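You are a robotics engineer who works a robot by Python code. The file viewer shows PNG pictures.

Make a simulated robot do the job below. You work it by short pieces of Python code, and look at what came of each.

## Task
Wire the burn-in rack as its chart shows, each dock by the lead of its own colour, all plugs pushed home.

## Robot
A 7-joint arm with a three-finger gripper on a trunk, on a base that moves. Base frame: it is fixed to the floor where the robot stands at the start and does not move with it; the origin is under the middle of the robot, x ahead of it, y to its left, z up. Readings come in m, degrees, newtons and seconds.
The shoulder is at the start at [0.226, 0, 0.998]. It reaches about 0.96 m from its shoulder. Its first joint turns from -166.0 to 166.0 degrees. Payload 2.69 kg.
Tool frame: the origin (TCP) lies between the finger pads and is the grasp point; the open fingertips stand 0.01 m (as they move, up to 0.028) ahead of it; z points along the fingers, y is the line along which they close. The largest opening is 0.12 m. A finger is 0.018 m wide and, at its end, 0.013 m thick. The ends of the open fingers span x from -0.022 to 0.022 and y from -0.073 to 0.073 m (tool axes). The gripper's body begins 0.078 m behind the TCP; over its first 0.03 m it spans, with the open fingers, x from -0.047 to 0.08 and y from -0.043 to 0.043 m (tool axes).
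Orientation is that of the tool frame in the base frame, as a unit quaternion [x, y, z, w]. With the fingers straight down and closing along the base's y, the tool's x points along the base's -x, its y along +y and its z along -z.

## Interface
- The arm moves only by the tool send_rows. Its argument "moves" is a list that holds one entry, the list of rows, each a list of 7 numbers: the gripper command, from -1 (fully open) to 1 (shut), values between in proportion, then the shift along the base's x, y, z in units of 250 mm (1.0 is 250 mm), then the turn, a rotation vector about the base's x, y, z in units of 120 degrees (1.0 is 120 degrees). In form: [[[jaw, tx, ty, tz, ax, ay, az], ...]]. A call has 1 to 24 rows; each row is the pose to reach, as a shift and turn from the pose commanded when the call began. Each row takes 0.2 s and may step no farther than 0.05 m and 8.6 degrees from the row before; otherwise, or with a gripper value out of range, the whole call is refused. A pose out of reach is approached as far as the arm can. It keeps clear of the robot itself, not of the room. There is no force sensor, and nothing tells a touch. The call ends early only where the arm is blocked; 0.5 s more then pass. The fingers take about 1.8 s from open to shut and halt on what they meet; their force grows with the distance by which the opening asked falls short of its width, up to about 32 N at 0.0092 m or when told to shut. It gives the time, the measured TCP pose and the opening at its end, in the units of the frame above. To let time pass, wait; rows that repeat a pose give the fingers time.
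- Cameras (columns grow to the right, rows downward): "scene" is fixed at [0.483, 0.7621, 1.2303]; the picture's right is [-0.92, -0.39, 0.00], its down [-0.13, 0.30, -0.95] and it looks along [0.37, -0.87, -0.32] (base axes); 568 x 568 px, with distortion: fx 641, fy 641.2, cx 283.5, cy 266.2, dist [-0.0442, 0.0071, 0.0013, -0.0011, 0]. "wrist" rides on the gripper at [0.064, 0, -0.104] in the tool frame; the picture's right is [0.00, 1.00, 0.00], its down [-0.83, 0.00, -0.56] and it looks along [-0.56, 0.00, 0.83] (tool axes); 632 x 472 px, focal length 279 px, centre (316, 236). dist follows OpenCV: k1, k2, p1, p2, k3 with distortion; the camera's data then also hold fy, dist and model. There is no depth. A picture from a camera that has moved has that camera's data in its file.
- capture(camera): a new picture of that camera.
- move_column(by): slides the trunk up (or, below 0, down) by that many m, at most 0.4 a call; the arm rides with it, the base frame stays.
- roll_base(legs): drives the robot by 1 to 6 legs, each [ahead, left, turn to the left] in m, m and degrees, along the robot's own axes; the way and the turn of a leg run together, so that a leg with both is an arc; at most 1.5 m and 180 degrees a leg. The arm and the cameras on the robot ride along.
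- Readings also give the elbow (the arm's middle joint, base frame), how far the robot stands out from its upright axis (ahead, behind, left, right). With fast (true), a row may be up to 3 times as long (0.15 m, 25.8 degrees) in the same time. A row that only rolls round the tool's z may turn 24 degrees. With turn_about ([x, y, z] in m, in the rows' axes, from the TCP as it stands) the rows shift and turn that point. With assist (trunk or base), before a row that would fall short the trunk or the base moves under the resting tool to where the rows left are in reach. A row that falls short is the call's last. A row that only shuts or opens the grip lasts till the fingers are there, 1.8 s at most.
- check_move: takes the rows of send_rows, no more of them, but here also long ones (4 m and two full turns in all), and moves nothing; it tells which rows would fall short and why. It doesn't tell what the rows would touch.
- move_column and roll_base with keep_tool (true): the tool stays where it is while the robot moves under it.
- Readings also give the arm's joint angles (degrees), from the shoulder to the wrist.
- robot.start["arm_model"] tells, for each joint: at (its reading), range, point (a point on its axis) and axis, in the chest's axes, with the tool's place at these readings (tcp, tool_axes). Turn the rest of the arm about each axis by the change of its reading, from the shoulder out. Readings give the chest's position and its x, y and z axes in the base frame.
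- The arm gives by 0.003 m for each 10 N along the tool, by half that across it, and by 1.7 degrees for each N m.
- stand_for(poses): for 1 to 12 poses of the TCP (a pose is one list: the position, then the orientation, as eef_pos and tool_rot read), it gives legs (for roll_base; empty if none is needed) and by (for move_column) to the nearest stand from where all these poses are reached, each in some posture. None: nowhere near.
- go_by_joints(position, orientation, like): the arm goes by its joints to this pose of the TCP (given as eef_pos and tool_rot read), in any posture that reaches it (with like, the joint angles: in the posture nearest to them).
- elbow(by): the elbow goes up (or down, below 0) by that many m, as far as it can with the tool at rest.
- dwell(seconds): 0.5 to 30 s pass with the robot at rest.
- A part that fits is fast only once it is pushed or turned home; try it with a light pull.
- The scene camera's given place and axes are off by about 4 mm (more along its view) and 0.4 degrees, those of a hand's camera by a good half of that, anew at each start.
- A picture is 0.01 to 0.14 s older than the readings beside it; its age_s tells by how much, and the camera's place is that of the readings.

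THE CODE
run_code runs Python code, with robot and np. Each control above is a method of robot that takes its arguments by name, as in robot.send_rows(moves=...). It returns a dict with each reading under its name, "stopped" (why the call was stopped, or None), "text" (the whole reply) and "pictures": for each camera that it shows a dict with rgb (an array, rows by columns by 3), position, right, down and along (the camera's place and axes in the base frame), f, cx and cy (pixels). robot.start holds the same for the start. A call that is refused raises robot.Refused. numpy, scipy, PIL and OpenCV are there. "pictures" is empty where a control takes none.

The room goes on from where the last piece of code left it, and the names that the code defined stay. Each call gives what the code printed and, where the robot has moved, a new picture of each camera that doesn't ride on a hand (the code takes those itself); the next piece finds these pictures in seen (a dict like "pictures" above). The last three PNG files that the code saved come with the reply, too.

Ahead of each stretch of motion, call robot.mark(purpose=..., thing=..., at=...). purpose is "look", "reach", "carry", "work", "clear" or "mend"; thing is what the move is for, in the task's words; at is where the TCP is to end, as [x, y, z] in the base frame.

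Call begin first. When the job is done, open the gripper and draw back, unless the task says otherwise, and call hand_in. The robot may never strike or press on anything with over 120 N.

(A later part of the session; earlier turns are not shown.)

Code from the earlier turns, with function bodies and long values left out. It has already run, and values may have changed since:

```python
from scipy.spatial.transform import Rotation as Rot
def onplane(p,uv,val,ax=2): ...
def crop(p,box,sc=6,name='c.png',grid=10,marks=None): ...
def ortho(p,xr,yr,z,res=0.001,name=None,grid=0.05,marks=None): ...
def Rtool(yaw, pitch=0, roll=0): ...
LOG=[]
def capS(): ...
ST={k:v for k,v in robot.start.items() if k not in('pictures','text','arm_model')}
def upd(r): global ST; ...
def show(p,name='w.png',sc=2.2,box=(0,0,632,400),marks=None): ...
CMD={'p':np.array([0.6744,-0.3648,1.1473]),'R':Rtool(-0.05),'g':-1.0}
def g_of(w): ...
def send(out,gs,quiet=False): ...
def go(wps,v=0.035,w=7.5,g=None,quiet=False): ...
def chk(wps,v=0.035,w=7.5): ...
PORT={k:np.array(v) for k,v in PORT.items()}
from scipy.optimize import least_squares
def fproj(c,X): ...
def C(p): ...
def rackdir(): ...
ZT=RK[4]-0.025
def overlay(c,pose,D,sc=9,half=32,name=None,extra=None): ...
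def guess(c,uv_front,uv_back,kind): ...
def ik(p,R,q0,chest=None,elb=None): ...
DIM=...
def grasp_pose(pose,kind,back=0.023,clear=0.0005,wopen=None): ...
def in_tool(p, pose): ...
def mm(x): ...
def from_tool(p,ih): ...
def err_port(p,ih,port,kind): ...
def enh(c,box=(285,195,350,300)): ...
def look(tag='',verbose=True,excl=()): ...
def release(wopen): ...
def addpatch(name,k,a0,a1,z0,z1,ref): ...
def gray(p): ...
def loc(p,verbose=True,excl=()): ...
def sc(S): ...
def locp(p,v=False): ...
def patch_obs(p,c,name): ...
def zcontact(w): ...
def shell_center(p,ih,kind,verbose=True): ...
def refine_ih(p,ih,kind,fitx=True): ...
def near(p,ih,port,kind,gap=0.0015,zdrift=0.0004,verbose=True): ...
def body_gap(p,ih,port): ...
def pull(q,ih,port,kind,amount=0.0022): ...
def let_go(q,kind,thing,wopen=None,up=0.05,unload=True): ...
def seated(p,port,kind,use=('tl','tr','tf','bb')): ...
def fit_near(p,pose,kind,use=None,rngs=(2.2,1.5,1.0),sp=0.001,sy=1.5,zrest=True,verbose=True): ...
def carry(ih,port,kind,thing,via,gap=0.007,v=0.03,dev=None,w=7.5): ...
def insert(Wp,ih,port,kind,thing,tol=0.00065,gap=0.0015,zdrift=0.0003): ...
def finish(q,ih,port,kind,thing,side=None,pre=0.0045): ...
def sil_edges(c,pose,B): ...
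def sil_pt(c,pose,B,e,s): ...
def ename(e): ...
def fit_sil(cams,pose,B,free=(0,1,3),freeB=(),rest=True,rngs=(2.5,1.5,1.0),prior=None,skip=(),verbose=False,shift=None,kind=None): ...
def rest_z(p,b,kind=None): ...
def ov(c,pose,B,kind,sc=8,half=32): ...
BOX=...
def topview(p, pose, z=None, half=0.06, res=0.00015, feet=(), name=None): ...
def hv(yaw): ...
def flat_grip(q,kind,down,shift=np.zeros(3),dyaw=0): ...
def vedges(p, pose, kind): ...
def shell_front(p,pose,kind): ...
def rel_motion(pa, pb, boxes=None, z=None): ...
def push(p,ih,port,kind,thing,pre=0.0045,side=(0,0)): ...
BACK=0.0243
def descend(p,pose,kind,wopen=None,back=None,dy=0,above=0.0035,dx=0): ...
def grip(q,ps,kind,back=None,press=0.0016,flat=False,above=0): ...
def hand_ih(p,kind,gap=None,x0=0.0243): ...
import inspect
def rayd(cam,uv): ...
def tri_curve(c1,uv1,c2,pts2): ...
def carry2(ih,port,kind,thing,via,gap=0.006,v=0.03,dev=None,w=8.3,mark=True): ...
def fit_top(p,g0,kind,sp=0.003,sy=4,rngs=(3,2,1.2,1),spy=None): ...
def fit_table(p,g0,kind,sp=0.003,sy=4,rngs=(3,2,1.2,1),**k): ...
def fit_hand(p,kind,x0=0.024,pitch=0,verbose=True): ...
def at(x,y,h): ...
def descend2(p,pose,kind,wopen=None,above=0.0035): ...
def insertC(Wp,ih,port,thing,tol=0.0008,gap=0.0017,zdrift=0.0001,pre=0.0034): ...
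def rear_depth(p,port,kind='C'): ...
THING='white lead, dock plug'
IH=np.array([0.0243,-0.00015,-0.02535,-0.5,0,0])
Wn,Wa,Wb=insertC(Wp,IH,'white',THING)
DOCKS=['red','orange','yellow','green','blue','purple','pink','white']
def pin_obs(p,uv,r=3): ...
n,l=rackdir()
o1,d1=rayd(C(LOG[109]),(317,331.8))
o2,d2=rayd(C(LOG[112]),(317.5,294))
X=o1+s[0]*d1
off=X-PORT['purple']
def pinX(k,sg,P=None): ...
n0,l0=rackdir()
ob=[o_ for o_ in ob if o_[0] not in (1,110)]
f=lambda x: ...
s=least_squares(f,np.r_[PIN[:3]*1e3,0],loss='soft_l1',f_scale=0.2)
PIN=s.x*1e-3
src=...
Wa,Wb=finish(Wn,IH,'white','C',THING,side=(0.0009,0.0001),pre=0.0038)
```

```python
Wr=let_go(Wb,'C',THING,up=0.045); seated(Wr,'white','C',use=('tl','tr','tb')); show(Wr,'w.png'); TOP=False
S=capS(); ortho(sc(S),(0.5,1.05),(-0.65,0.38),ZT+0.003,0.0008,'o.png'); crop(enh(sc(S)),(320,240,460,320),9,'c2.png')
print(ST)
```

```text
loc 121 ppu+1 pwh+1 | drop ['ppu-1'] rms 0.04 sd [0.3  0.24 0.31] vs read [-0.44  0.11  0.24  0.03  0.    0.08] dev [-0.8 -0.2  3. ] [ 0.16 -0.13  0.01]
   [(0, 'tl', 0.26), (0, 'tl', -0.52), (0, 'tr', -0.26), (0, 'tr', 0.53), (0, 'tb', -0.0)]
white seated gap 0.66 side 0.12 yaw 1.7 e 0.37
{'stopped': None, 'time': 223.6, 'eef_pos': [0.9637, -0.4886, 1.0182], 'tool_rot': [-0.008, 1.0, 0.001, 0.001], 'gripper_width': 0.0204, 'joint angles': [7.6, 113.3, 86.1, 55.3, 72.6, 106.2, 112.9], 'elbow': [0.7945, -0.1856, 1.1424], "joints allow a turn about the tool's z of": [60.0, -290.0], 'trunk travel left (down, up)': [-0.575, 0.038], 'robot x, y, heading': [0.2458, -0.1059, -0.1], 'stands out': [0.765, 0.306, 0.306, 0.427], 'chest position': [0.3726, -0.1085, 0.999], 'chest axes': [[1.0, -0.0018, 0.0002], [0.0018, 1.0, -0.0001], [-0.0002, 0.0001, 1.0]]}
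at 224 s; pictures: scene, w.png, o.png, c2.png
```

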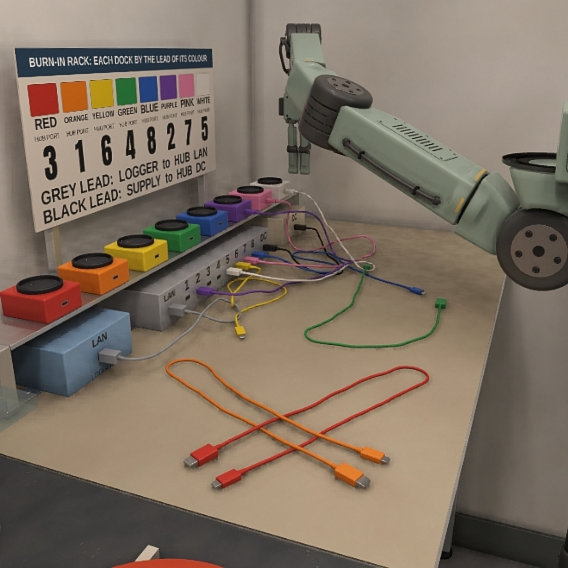

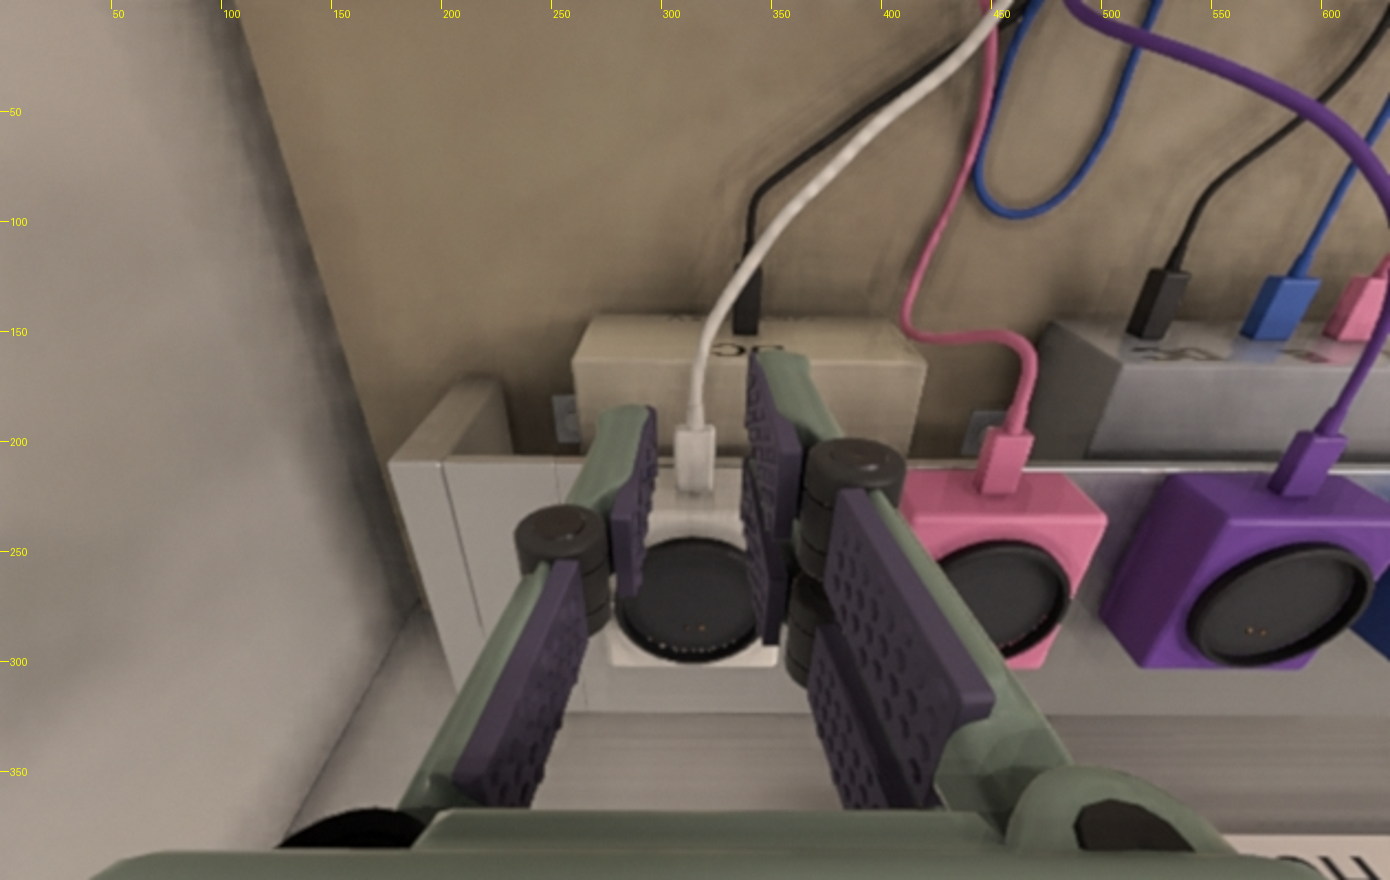

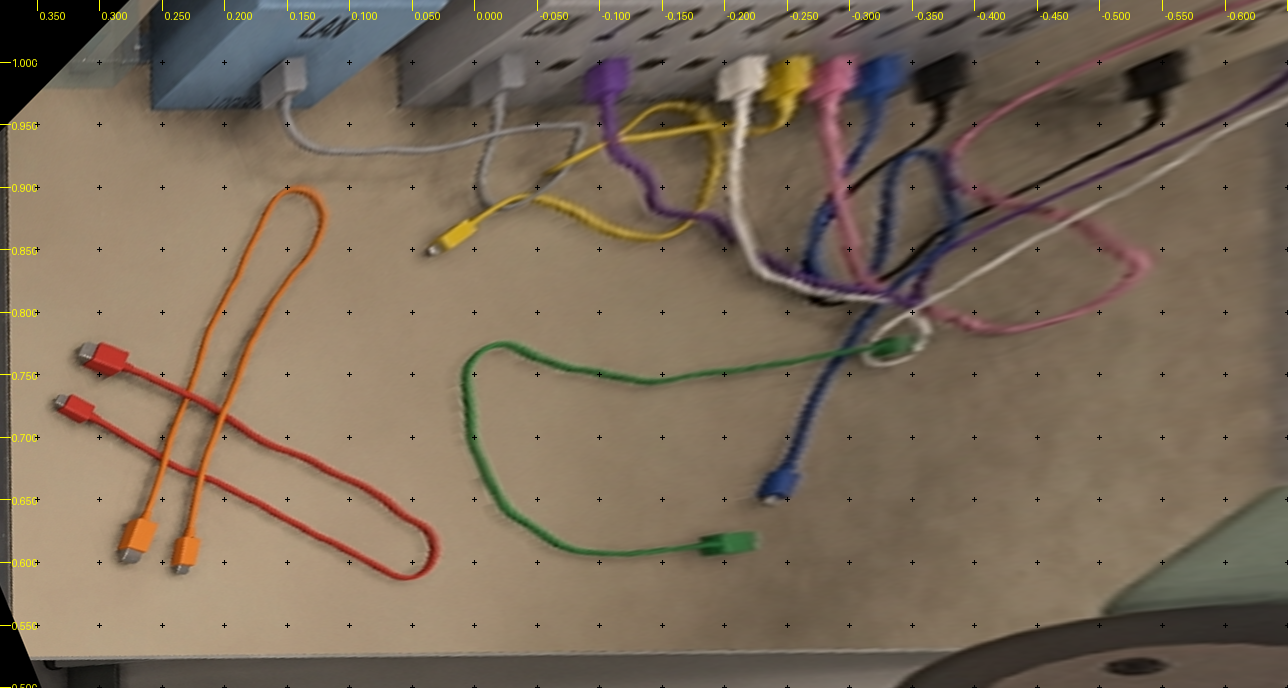

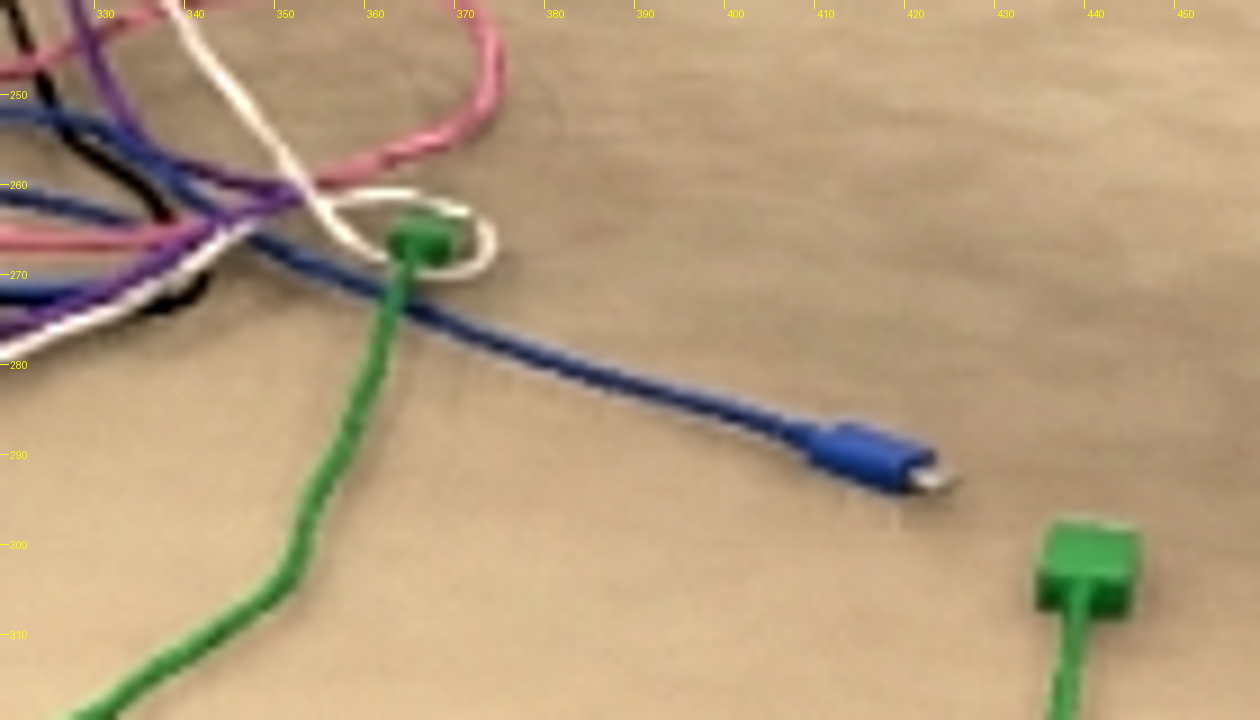

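```python
T={'blueC':([0.679,-0.248,0.877],160),'greenA':([0.615,-0.187,0.877],-88),'greenC':([0.765,-0.29,0.882],-82),'redA':([0.758,0.287,0.877],68),'redC':([0.717,0.309,0.877],61),
'orA':([0.633,0.269,0.877],160),'orC':([0.622,0.231,0.877],168),'yelC':([0.868,0.008,0.877],140),
'p4':([0.95,-0.122,0.899],1),'p1':([0.95,-0.02,0.899],1),'blue':([0.98,-0.189,0.971],1),'green':([0.98,-0.089,0.971],1),'orange':([0.98,0.111,0.971],1),'red':([0.978,0.211,0.971],1)}
ch0=np.array(ST['chest position'])
for bx,by in ((0,0.0),(0,0.04),(0,0.08),(-0.03,0.06),(-0.05,0.08)):
    print('base',bx,by)
    for k,(p,y) in T.items():
        ch=np.array([ch0[0]+bx,by,ch0[2]]); az=np.degrees(np.arctan2(p[1]-by,p[0]-0.474-bx))
        q0=np.array([-az-55,105,75,120,70,95,100+az-y],float)
        q,e,el=ik(np.array(p),Rtool(y,0,0),q0,chest=ch,elb=75)
        print('  %-7s'%k,q.round(0),'e %.1f'%e,'elbow',el.round(2)) if (e>0.5 or q[3]>138 or abs(q[6])>150 or k in('red','greenA')) else None
```

```text
base 0 0.0
  greenA  [-34. 124.  71. 147.  55.  72. 155.] e 9.0 elbow [0.73 0.13 1.21]
  greenC  [-15.  96.  75. 119.  77. 100. 157.] e 0.0 elbow [0.83 0.06 1.05]
  orC     [-139.  123.   75.  143.   58.   72.    9.] e 0.0 elbow [0.27 0.22 1.21]
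  red     [-66. 105.  75.  83.  77. 106. 158.] e 0.0 elbow [0.65 0.3  1.1 ]
base 0 0.04
  greenA  [-25. 124.  74. 144.  57.  72. 150.] e 0.2 elbow [0.75 0.13 1.21]
  greenC  [ -8.  95.  75. 113.  80. 102. 155.] e 0.0 elbow [0.83 0.06 1.04]
  orA     [-135.  120.   75.  142.   60.   75.   13.] e 0.0 elbow [0.28 0.28 1.19]
  orC     [-138.  124.   71.  147.   55.   71.    3.] e 3.7 elbow [0.28 0.26 1.21]
  red     [-64. 105.  75.  87.  75. 105. 152.] e 0.0 elbow [0.65 0.34 1.1 ]
base 0 0.08
  greenA  [-13. 110.  75. 138.  65.  84. 141.] e 0.0 elbow [0.81 0.12 1.13]
  greenC  [ -1.  93.  75. 107.  82. 103. 155.] e 0.0 elbow [0.83 0.05 1.03]
  orA     [-136.  124.   71.  147.   56.   71.    9.] e 1.0 elbow [0.29 0.31 1.21]
  orC     [-133.  124.   69.  147.   52.   74.   -2.] e 25.5 elbow [0.3  0.32 1.21]
  red     [-61. 106.  75.  89.  74. 105. 147.] e 0.0 elbow [0.67 0.37 1.11]
base -0.03 0.06
  greenA  [-20. 111.  75. 138.  65.  84. 148.] e 0.0 elbow [0.77 0.14 1.14]
  greenC  [ -5.  93.  75. 106.  83. 103. 160.] e 0.0 elbow [0.8  0.06 1.03]
  orA     [-127.  118.   75.  141.   61.   77.    5.] e 0.0 elbow [0.28 0.33 1.18]
  orC     [-129.  124.   71.  147.   56.   71.   -5.] e 1.0 elbow [0.28 0.31 1.21]
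  red     [-58. 104.  75.  81.  78. 107. 152.] e 0.0 elbow [0.66 0.34 1.1 ]
base -0.05 0.08
  greenA  [-16. 104.  75. 134.  70.  91. 148.] e 0.0 elbow [0.77 0.14 1.09]
  greenC  [ -2.  93.  75. 100.  85. 104. 163.] e 0.0 elbow [0.78 0.06 1.03]
  orA     [-121.  118.   75.  141.   61.   77.   -1.] e 0.0 elbow [0.29 0.37 1.18]
  orC     [-123.  124.   72.  146.   56.   71.  -12.] e 0.9 elbow [0.29 0.34 1.21]
  red     [-53. 104.  75.  77.  79. 107. 152.] e 0.0 elbow [0.66 0.34 1.09]
at 224 s; pictures: none, as the robot has not moved
```

```python
THING='green lead, hub plug'
robot.mark(purpose='reach',thing=THING,at=[0.615,-0.187,0.877])
r=upd(robot.roll_base(legs=[[-0.03,0.165,0]])); print(r['text'])
def resync():
    CMD['p']=np.array(ST['eef_pos']); R=Rot.from_quat(ST['tool_rot']); print(R.as_matrix().round(3))
resync(); print(CMD)
```

```text
time: 225.6
eef_pos: [0.9343, -0.3249, 1.0177]
tool_rot: [-0.008, 1.0, 0.001, 0.0]
gripper_width: 0.0204
joint angles: [7.6, 113.3, 86.1, 55.2, 72.6, 106.2, 112.9]
elbow: [0.7655, -0.0272, 1.1426]
trunk travel left (down, up): [-0.575, 0.038]
robot x, y, heading: [0.2161, 0.0572, 0.1]
stands out: [0.765, 0.306, 0.306, 0.427]
chest position: [0.3427, 0.054, 0.9981]
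chest axes: [[1.0, -0.0018, -0.0001], [0.0018, 1.0, 0.0004], [0.0001, -0.0004, 1.0]]
[[-1.    -0.016 -0.   ]
 [-0.016  1.     0.002]
 [-0.     0.002 -1.   ]]
{'p': array([ 0.9343, -0.3249,  1.0177]), 'R': Rotation.from_matrix(array([[-0.9998, -0.0188,  0.    ],
                            [-0.0188,  0.9998,  0.    ],
                            [-0.    ,  0.    , -1.    ]])), 'g': 0.6599999999999999, 'ypr': array([1.0746, 0.    , 0.    ])}
at 226 s; pictures: scene
```

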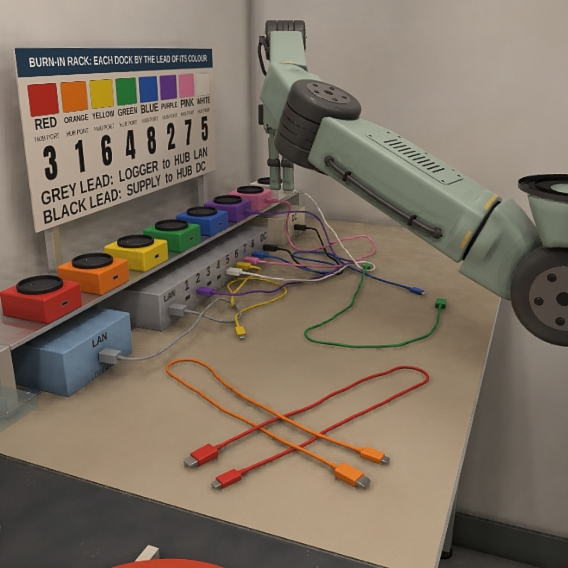

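```python
CMD['p']=np.array([0.9349,-0.325,1.0155])
W0=look('after roll')
go([([0.87,-0.315,1.005],-18),([0.775,-0.285,0.965],-72)],g=g_of(0.025),v=0.035,w=8.3)
W=look('over green C'); show(W,'w.png'); crop(enh(C(W)),(250,90,390,230),7,'c2.png')
```

```text
loc 122 3 4 green blue d7 d8 supD supC supM pgr-1 pgr+1 pbl-1 pbl+1 ppu+1 pwh+1 | drop [] rms 0.16 sd [0.09 0.09 0.06] vs read [ 0.31  0.06 -0.61  0.09 -0.05 -0.01] dev [-0.4 -0.2  1.3] [ 0.22 -0.09 -0.05]
t=228.1 cmd [ 0.775 -0.285  0.965] [-72.   0.   0.] dp mm [-0.4  1.   3.6] dr [-0.02 -0.41 -0.09] w 0.0243 q [-7.4, 106.0, 72.4, 100.4, 71.0, 103.6, 154.3]
loc 123 d8 DCD DCC DCM | drop [] rms 0.01 sd [0.3  0.31 0.33] vs read [ 0.06  0.45  0.    0.01 -0.    0.07] dev [0.2 1.2 3.5] [-0.04 -0.42  0.1 ]
at 228 s; pictures: scene, w.png, c2.png
```

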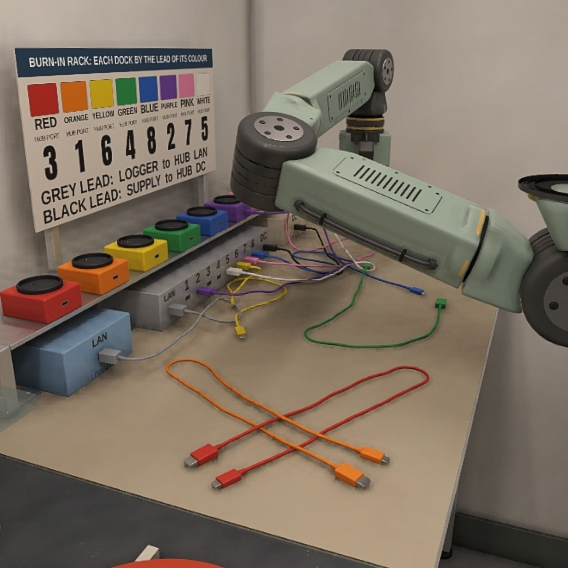

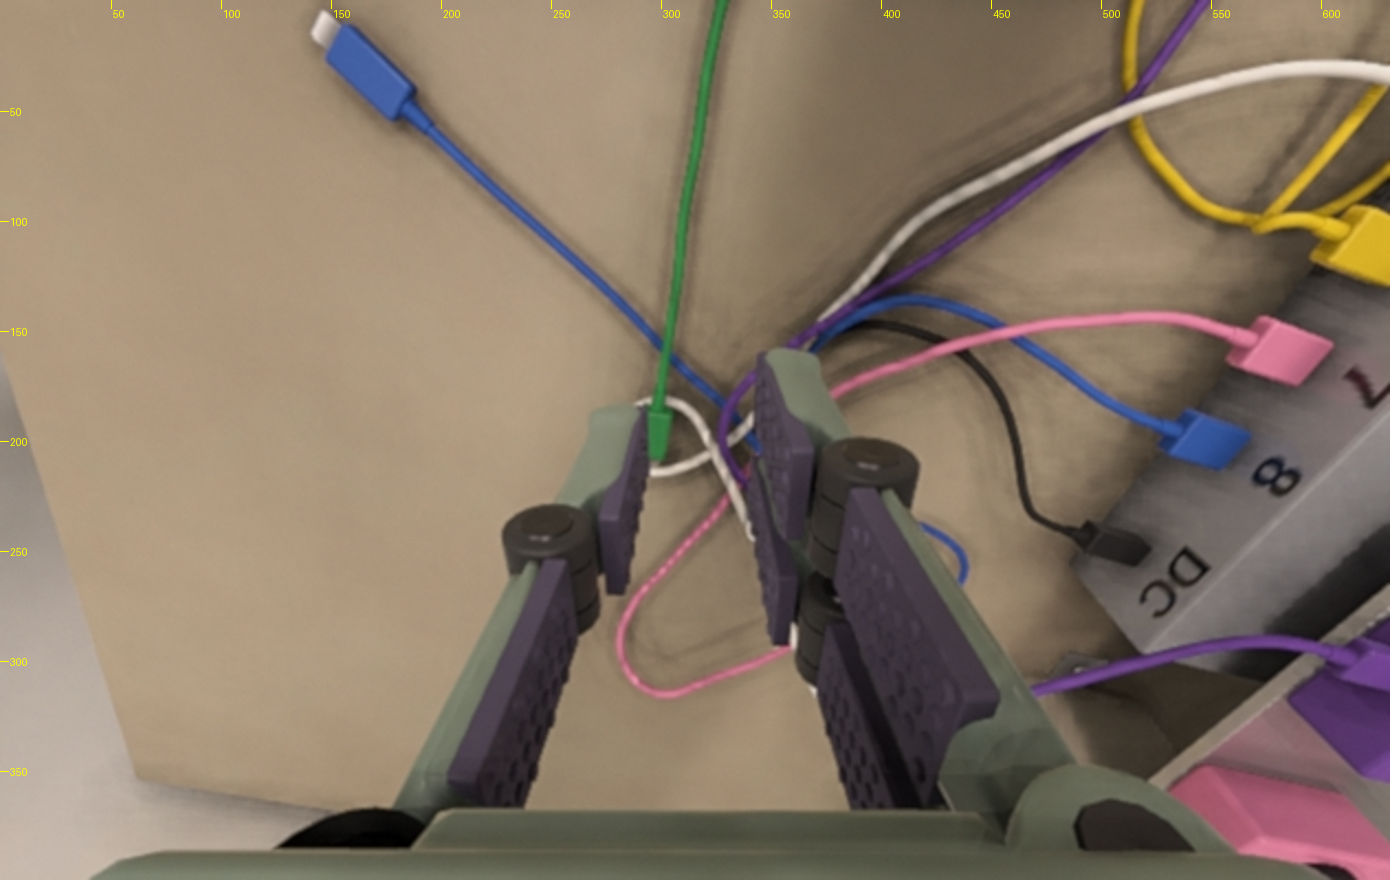

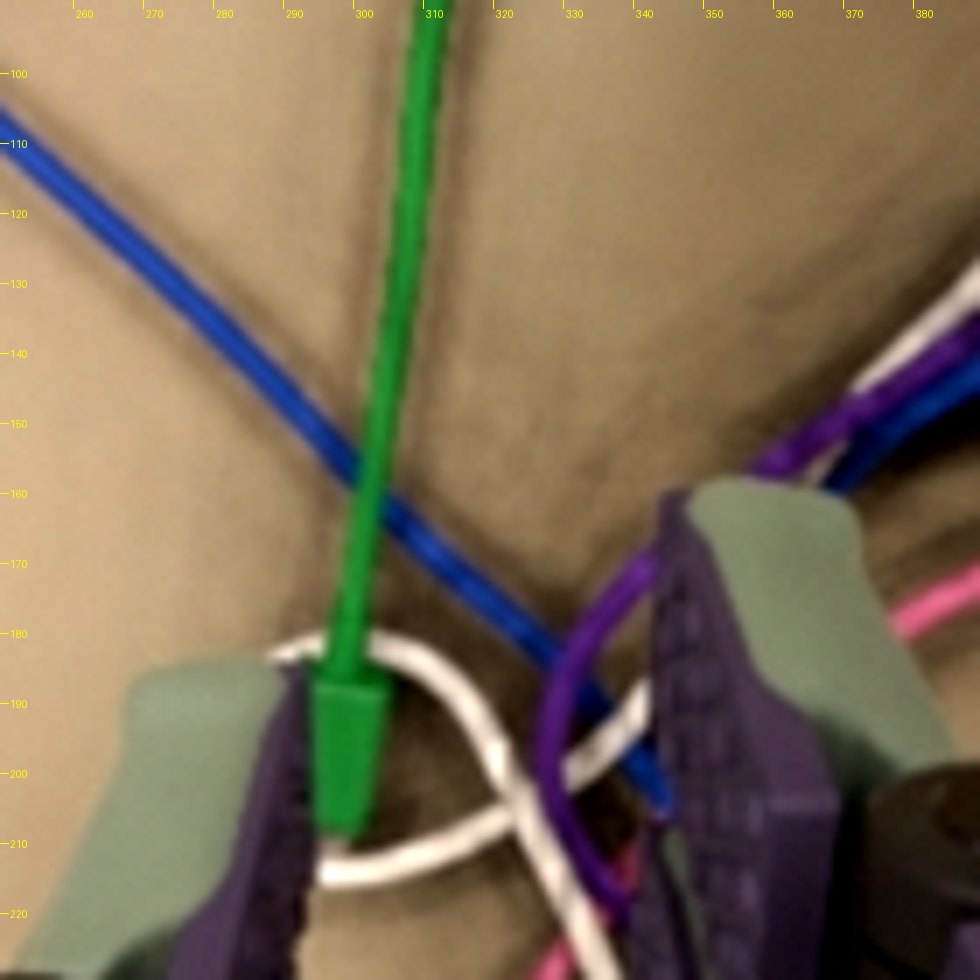

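```python
S=capS(); c=sc(S); crop(enh(c),(335,250,395,320),14,'c1.png')
wc=[(325,0),(318,40),(312,80),(308,110),(303,150),(299,183),(298,208)]
for uv in [(366.5,264),(365,269),(363,275),(361,280),(358,286),(354.5,292),(352,300)]:
    print(uv,tri_curve(c,uv,C(W),wc))
for uv in wc: print(uv,onplane(C(W),uv,ZT+0.002),onplane(C(W),uv,ZT+0.012))
```

```text
(366.5, 264) (np.float64(0.001009316450648365), array([ 0.7754, -0.337 ,  0.8547]))
(365, 269) (np.float64(3.094420679223803e-05), array([ 0.7679, -0.3021,  0.8568]))
(363, 275) (np.float64(9.924776028176698e-06), array([ 0.7623, -0.2694,  0.8568]))
(361, 280) (np.float64(1.6051155026253288e-05), array([ 0.7573, -0.2394,  0.8581]))
(358, 286) (np.float64(9.353428374974395e-06), array([ 0.7528, -0.2059,  0.8592]))
(354.5, 292) (np.float64(0.0037168140573158375), array([ 0.7535, -0.1955,  0.852 ]))
(352, 300) (np.float64(0.006964668252289544), array([ 0.755 , -0.1935,  0.8382]))
(325, 0) [ 0.7517 -0.1958  0.8509] [ 0.7517 -0.197   0.8609]
(318, 40) [ 0.754  -0.2162  0.8509] [ 0.7539 -0.2164  0.8609]
(312, 80) [ 0.7573 -0.2391  0.8509] [ 0.7571 -0.2383  0.8609]
(308, 110) [ 0.7604 -0.2584  0.8509] [ 0.7601 -0.2567  0.8609]
(303, 150) [ 0.7654 -0.2877  0.8509] [ 0.7649 -0.2847  0.8609]
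(299, 183) [ 0.7703 -0.3155  0.8509] [ 0.7695 -0.3113  0.8609]
(298, 208) [ 0.7762 -0.3388  0.8509] [ 0.7752 -0.3335  0.8609]
at 228 s; pictures: c1.png
```

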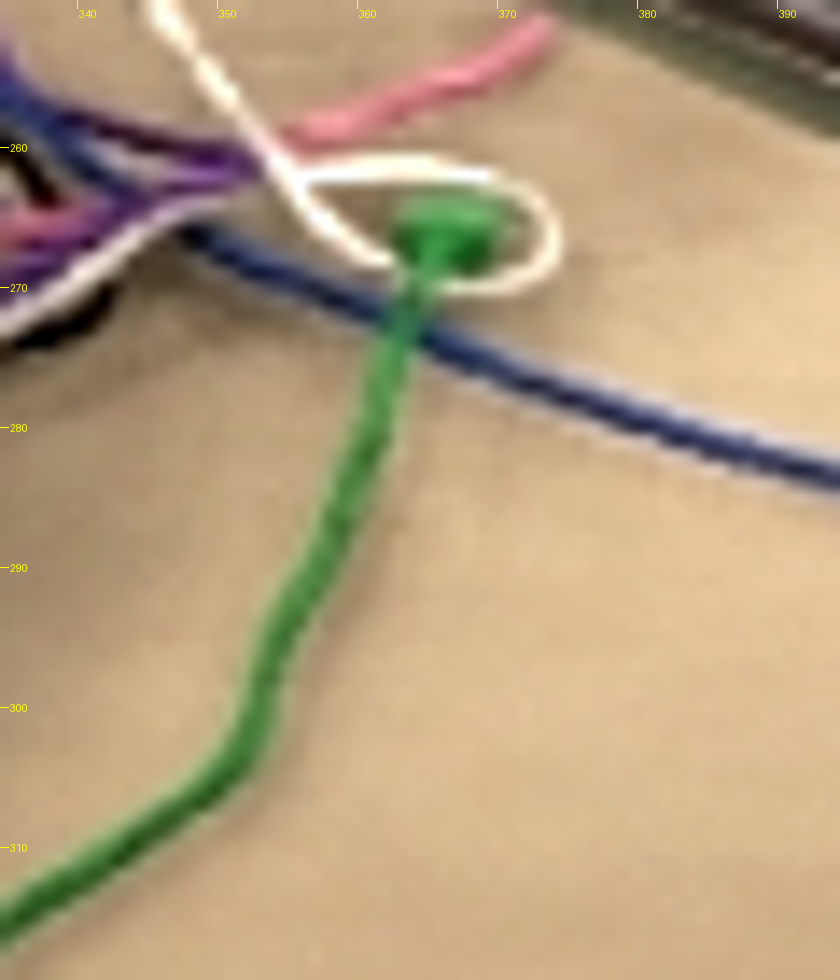

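```python
CMD['p'][2]+=0.0022; dev=W['dev']-[0,0,0.0022]
wo=0.016; gp=np.array([0.7593,-0.252,zcontact(0.004)+0.0012]); t=gp-dev
robot.mark(purpose='mend',thing='green lead (draw its dock plug out of the white loop)',at=list(map(float,gp)))
go([(t+[0.002,-0.006,0.04],-79),(t+[0,0,0.008],-81),(t+[0,0,0.001],-81)],g=g_of(wo),v=0.03)
Wq=look('at green lead'); print('above contact',(Wq['tp'][2]-zcontact(ST['gripper_width']))*1000, zcontact(0.004)-zcontact(0.016)); show(Wq,'w.png')
```

```text
t=229.4 cmd [ 0.7591 -0.2532  0.8769] [-81.   0.   0.] dp mm [-1.7  2.4  0.2] dr [-0.05 -0.41  0.01] w 0.0157 q [-13.4, 98.0, 77.7, 113.7, 78.0, 98.0, 159.0]
loc 124  | drop [] rms 0.00 sd [0.5 0.5 0.5] vs read [0. 0. 0. 0. 0. 0.] dev [-0.9  1.9  0.2] [-0.11 -0.41  0.13]
above contact -0.06852832329873326 -0.0012263713521082353
at 229 s; pictures: scene, w.png
```

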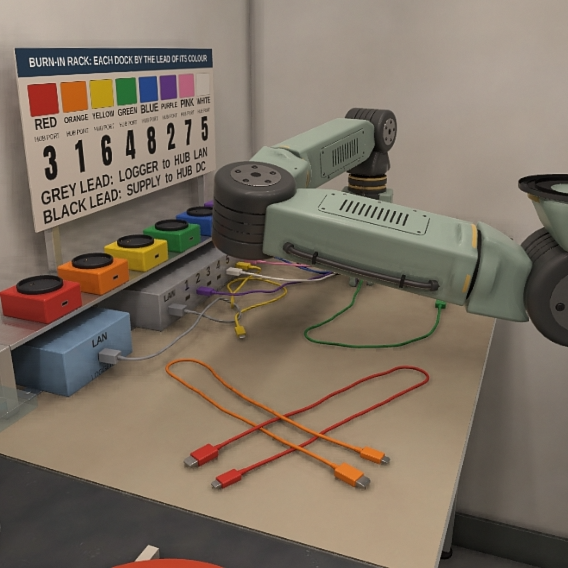

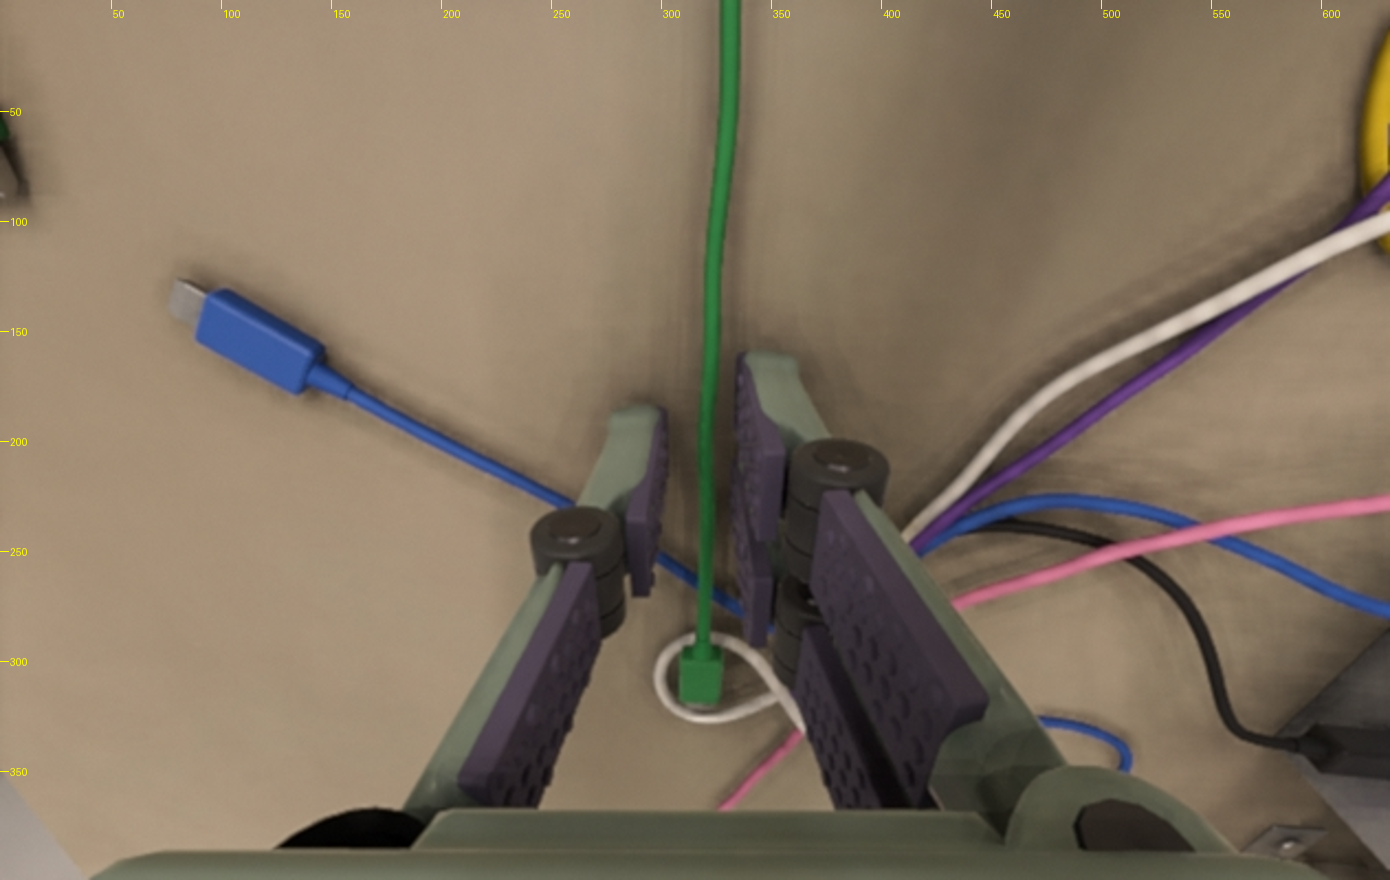

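```python
p0=CMD['p'].copy(); send(np.array([np.r_[p0,CMD['ypr']]]),np.array([1.0]))
go([(p0+[0.001,-0.006,0.03],-81),(p0+[0,0.0,0.06],-80),(p0+[-0.02,0.05,0.06],-70)],v=0.02)
W=look('green lifted'); show(W,'w.png')
```

```text
t=230.4 cmd [ 0.7591 -0.2532  0.8769] [-81.   0.   0.] dp mm [-2.3  1.4 -0. ] dr [-0.05 -0.41  0.01] w 0.002 q [-13.4, 97.9, 77.8, 113.7, 78.1, 97.9, 159.0]
t=232.4 cmd [ 0.7391 -0.2032  0.9369] [-70.   0.   0.] dp mm [-1.7  2.5 -0.4] dr [-0.04 -0.25 -0.05] w 0.002 q [-21.0, 102.3, 69.1, 119.1, 69.0, 101.6, 147.5]
loc 125 d7 d8 | drop [] rms 0.04 sd [0.41 0.33 0.36] vs read [-0.04  0.19 -0.11 -0.02  0.02  0.04] dev [-1.5  2.3 -0.4] [-0.09 -0.22  0.08]
at 233 s; pictures: scene, w.png
```

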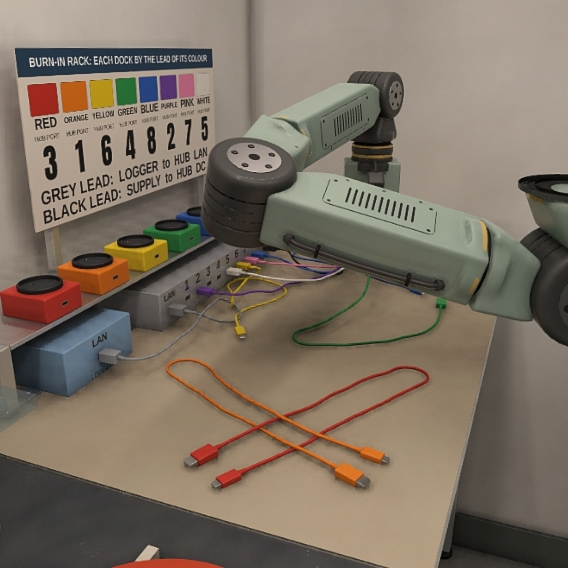

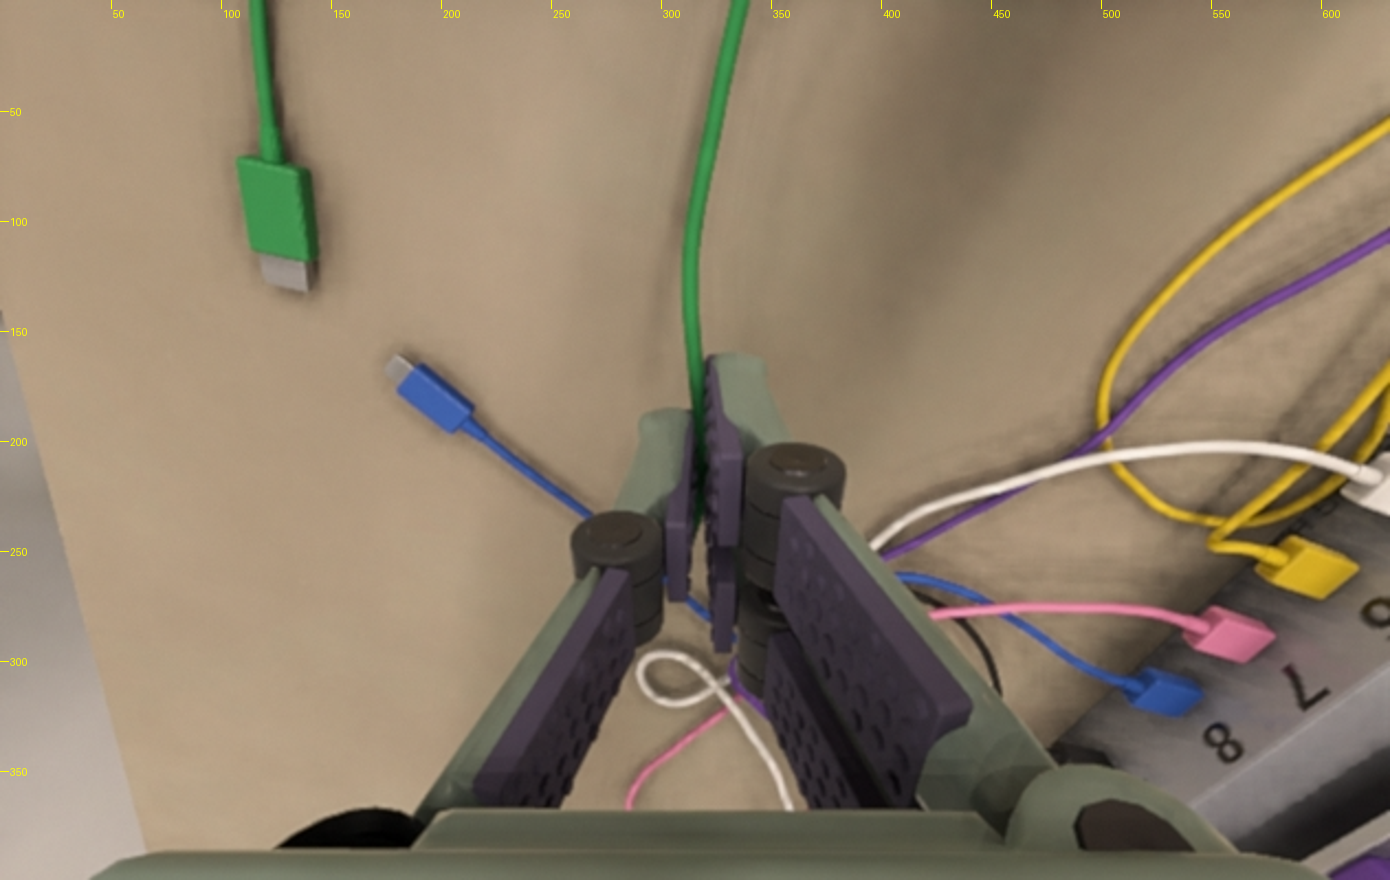

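```python
z0=p0[2]+0.002
go([([0.728,-0.183,z0+0.05],-66),([0.712,-0.153,z0+0.02],-62),([0.70,-0.13,z0+0.002],-62),([0.697,-0.125,z0],-62)],v=0.016)
robot.mark(purpose='clear',thing='green lead',at=[0.69,-0.13,0.92])
release(0.025)
go([([0.696,-0.126,z0+0.02],-63),([0.68,-0.14,z0+0.048],-68)],v=0.03)
W=look('green laid'); show(W,'w.png')
S=capS(); ortho(sc(S),(0.5,1.05),(-0.65,0.38),ZT+0.003,0.0008,'o.png')
```

```text
t=234.5 cmd [ 0.697  -0.125   0.8789] [-62.   0.   0.] dp mm [-1.8  0.2  0.5] dr [-0.16 -0.04 -0.36] w 0.002 q [-34.8, 97.5, 70.9, 136.8, 70.8, 97.2, 137.7]
t=236.3 cmd [ 0.68   -0.14    0.9269] [-68.   0.   0.] dp mm [-1.8 -0.6 -1.4] dr [-0.07 -0.51 -0.08] w 0.0244 q [-30.2, 101.3, 64.0, 134.2, 63.9, 100.0, 139.0]
loc 126  | drop [] rms 0.00 sd [0.5 0.5 0.5] vs read [0. 0. 0. 0. 0. 0.] dev [-1.7 -1.2 -1.3] [-0.07 -0.49  0.05]
at 236 s; pictures: scene, w.png, o.png
```

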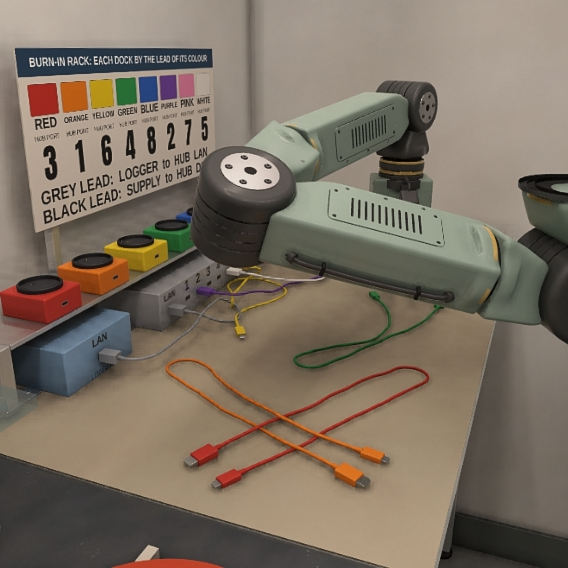

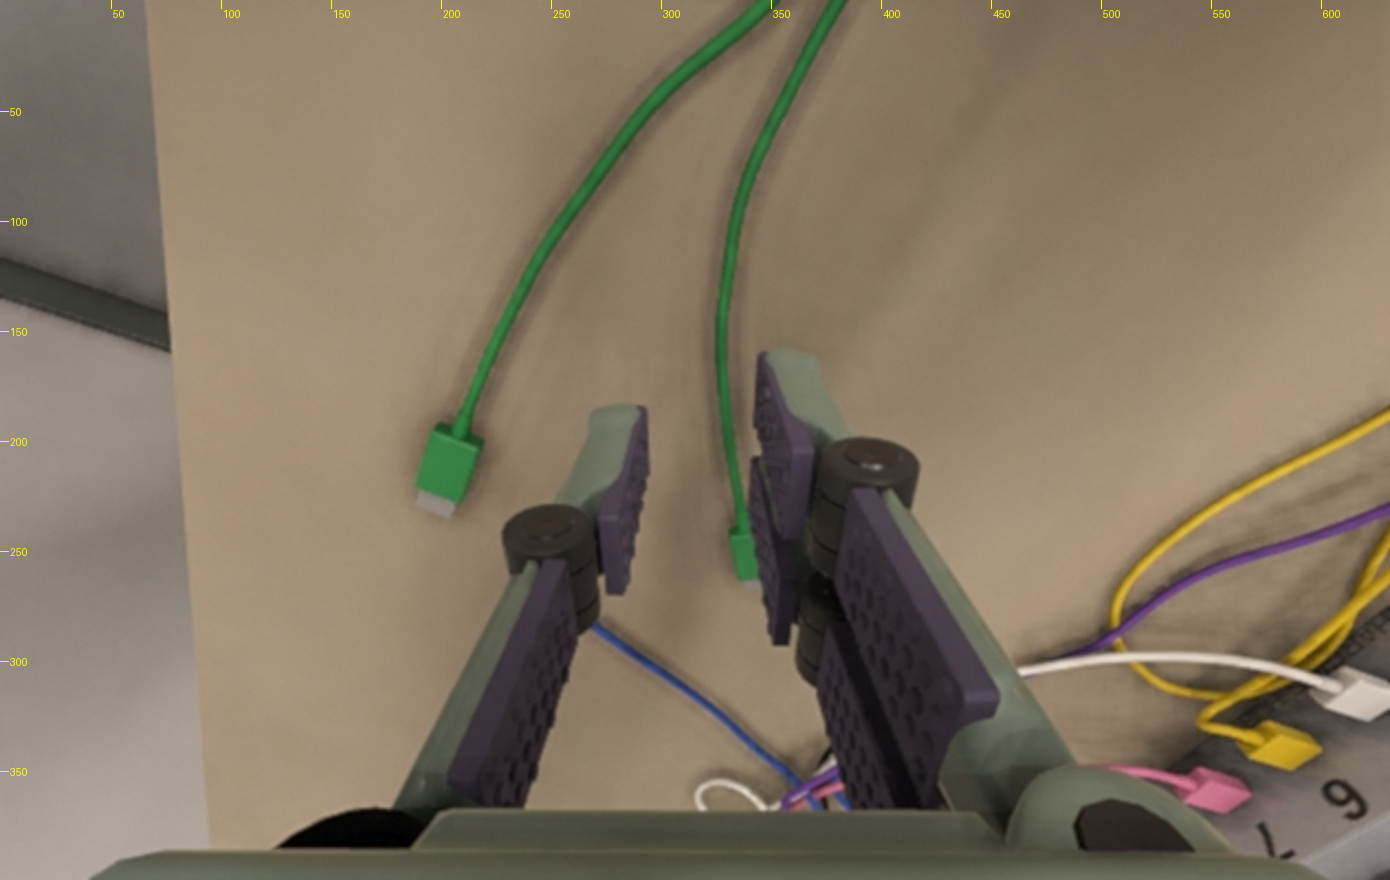

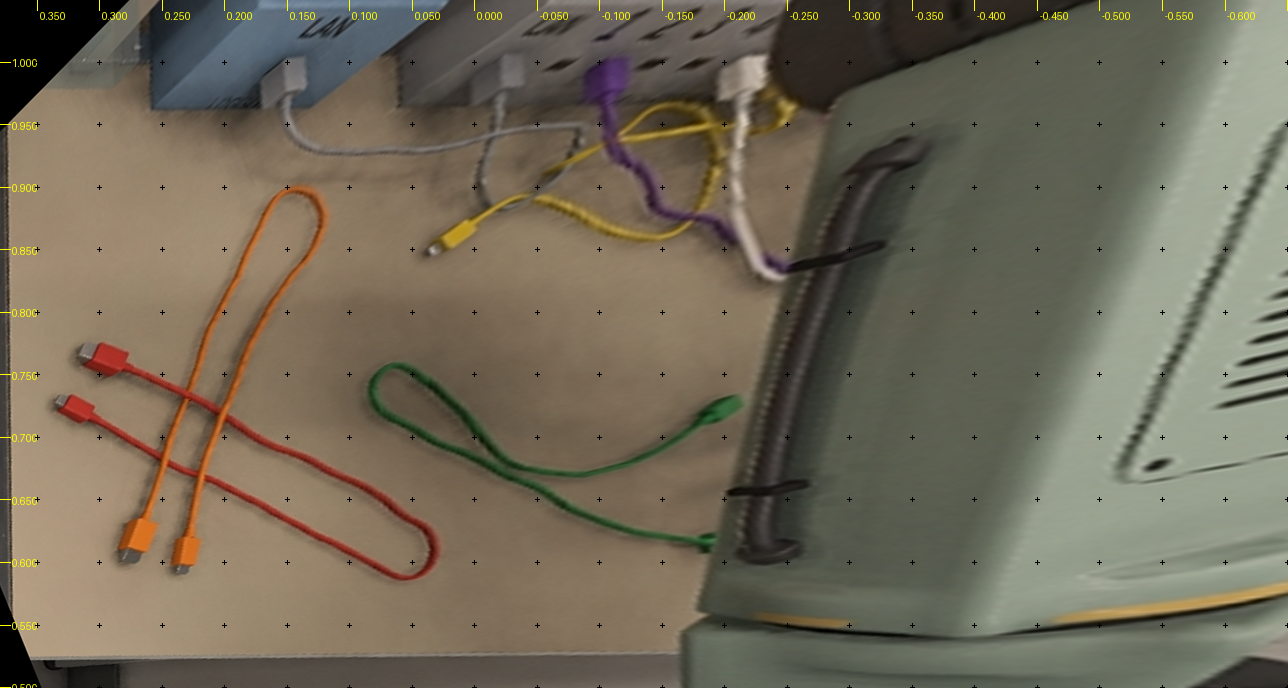

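```python
CMD['p']+=np.array([-0.0008,0.0008,-0.001]); W['dev']=W['tp']-CMD['p']; CMD['R']=Rot.from_rotvec([0,-0.2,0],degrees=True)*CMD['R']
g1=guess(C(W),(198.5,226),(208,197),'A')
P0,_,e=fit_table(W,g1,'A',sp=0.003,sy=5,rngs=(3,2,1.2,1)); print(P0,e)
ov(enh(C(W)),P0,BOX['A'],'A',8,42).save('c1.png')
gp,gy,wo=grasp_pose(P0,'A',back=BACK); chk([(gp+[0,0,0.03],gy),(gp-[0,0,0.003],gy)])
```

```text
len 0.0262
   0x:RT=0.04 0x:RT=0.67 0x:LD=-0.79 0x:LD=-0.46 0y:BD=-0.72 0y:BD=-0.18 0y:FT=0.50 0y:FT=0.67 0z:BR=0.26 0z:FL=-0.00 sd [0.17 0.24 0.7 ] shift [[0.0, 0.0]]
[  0.6137  -0.2118   0.8527 -96.5156   0.       0.    ] 0.5095582367897593
every row is in reach
at 236 s; pictures: scene, c1.png
```

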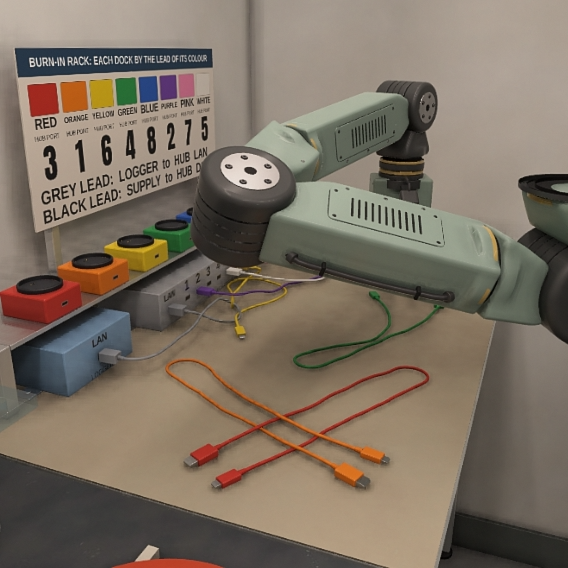

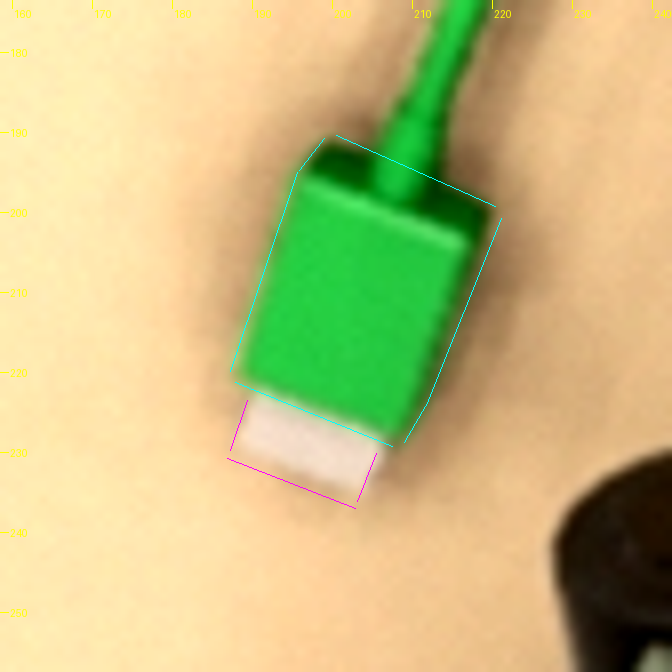

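```python
THING='green lead, hub plug'; robot.mark(purpose='reach',thing=THING,at=list(map(float,gp)))
Wq,Ps=descend(W,P0,'A')
it=in_tool(Wq,Ps)
if abs(it[1])<0.003 and abs(it[3])<6 and abs(it[0]-BACK)<0.004:
    Wg,IH0=grip(Wq,Ps,'A',press=0.0018); IH=hand_ih(Wg,'A',0.0003)
else: show(Wq,'w.png')
```

```text
t=237.9 cmd [ 0.6174 -0.1857  0.8816] [-96.5   0.    0. ] dp mm [ 0.  -1.   0.7] dr [ 0.17  0.15 -0.13] w 0.0244 q [-16.9, 98.1, 69.9, 138.6, 69.3, 96.9, 152.1]
loc 127  | drop [] rms 0.00 sd [0.5 0.5 0.5] vs read [0. 0. 0. 0. 0. 0.] dev [ 0.9 -1.   0.4] [0.13 0.11 0.02]
   0x:RT=0.16 0x:RT=-0.06 0x:LT=-0.21 0x:LT=0.10 0y:BD=-0.61 0y:BD=-0.15 0y:FT=1.18 0y:FT=1.05 0z:BR=0.40 0z:BL=-0.37 sd [0.15 0.17 0.7 ] shift [[0.0, 0.0]]
plug in tool [ 25.33  -0.68 -29.24   2.32   0.12   0.12] e 0.57 above contact 4.2 mm
t=239.2 cmd [ 0.616  -0.1855  0.875 ] [-94.2   0.    0. ] dp mm [-1.4  1.   2.2] dr [-0.01 -0.16 -0.42] w 0.0161 q [-17.2, 98.0, 70.6, 139.3, 70.0, 96.3, 150.0]
loc 128  | drop [] rms 0.00 sd [0.5 0.5 0.5] vs read [0. 0. 0. 0. 0. 0.] dev [-0.   0.7  2. ] [-0.11 -0.09 -0.26]
tip gap -0.16 by reading before: 4.73, commanded down 6.53
   0x:RT=-0.00 0x:RT=-0.21 0x:LT=0.03 0x:LT=0.14 0y:BD=-0.52 0y:BD=-0.57 0y:FT=1.04 0y:FT=1.06 sd [0.19 0.38 0.73] shift [[0.0, 0.0]]
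in hand [ 26.19  -0.33 -24.57  -1.16  -0.1   -0.1 ] e 0.60
edges {'bb': array([204.96,  15.47]), 'tb': array([211.22,  28.26]), 'tf': array([247.45,  55.33])}
   0x:RT=-0.04 0x:RT=-0.25 0x:LT=0.08 0x:LT=0.17 0y:BD=-0.51 0y:BD=-0.56 0y:FT=0.94 0y:FT=0.96 sd [0.21 0.37 0.8 ] shift [[0.0, 0.0]]
in hand [ 26.37  -0.32 -24.91  -1.13  -0.1   -0.1 ] e 0.56
shell centre y -0.36 mm at x 31.6, width 12.20, strength 99
ih [ 26.02  -0.3  -24.91  -0.92   0.     0.  ]
at 239 s; pictures: scene, g.png
```

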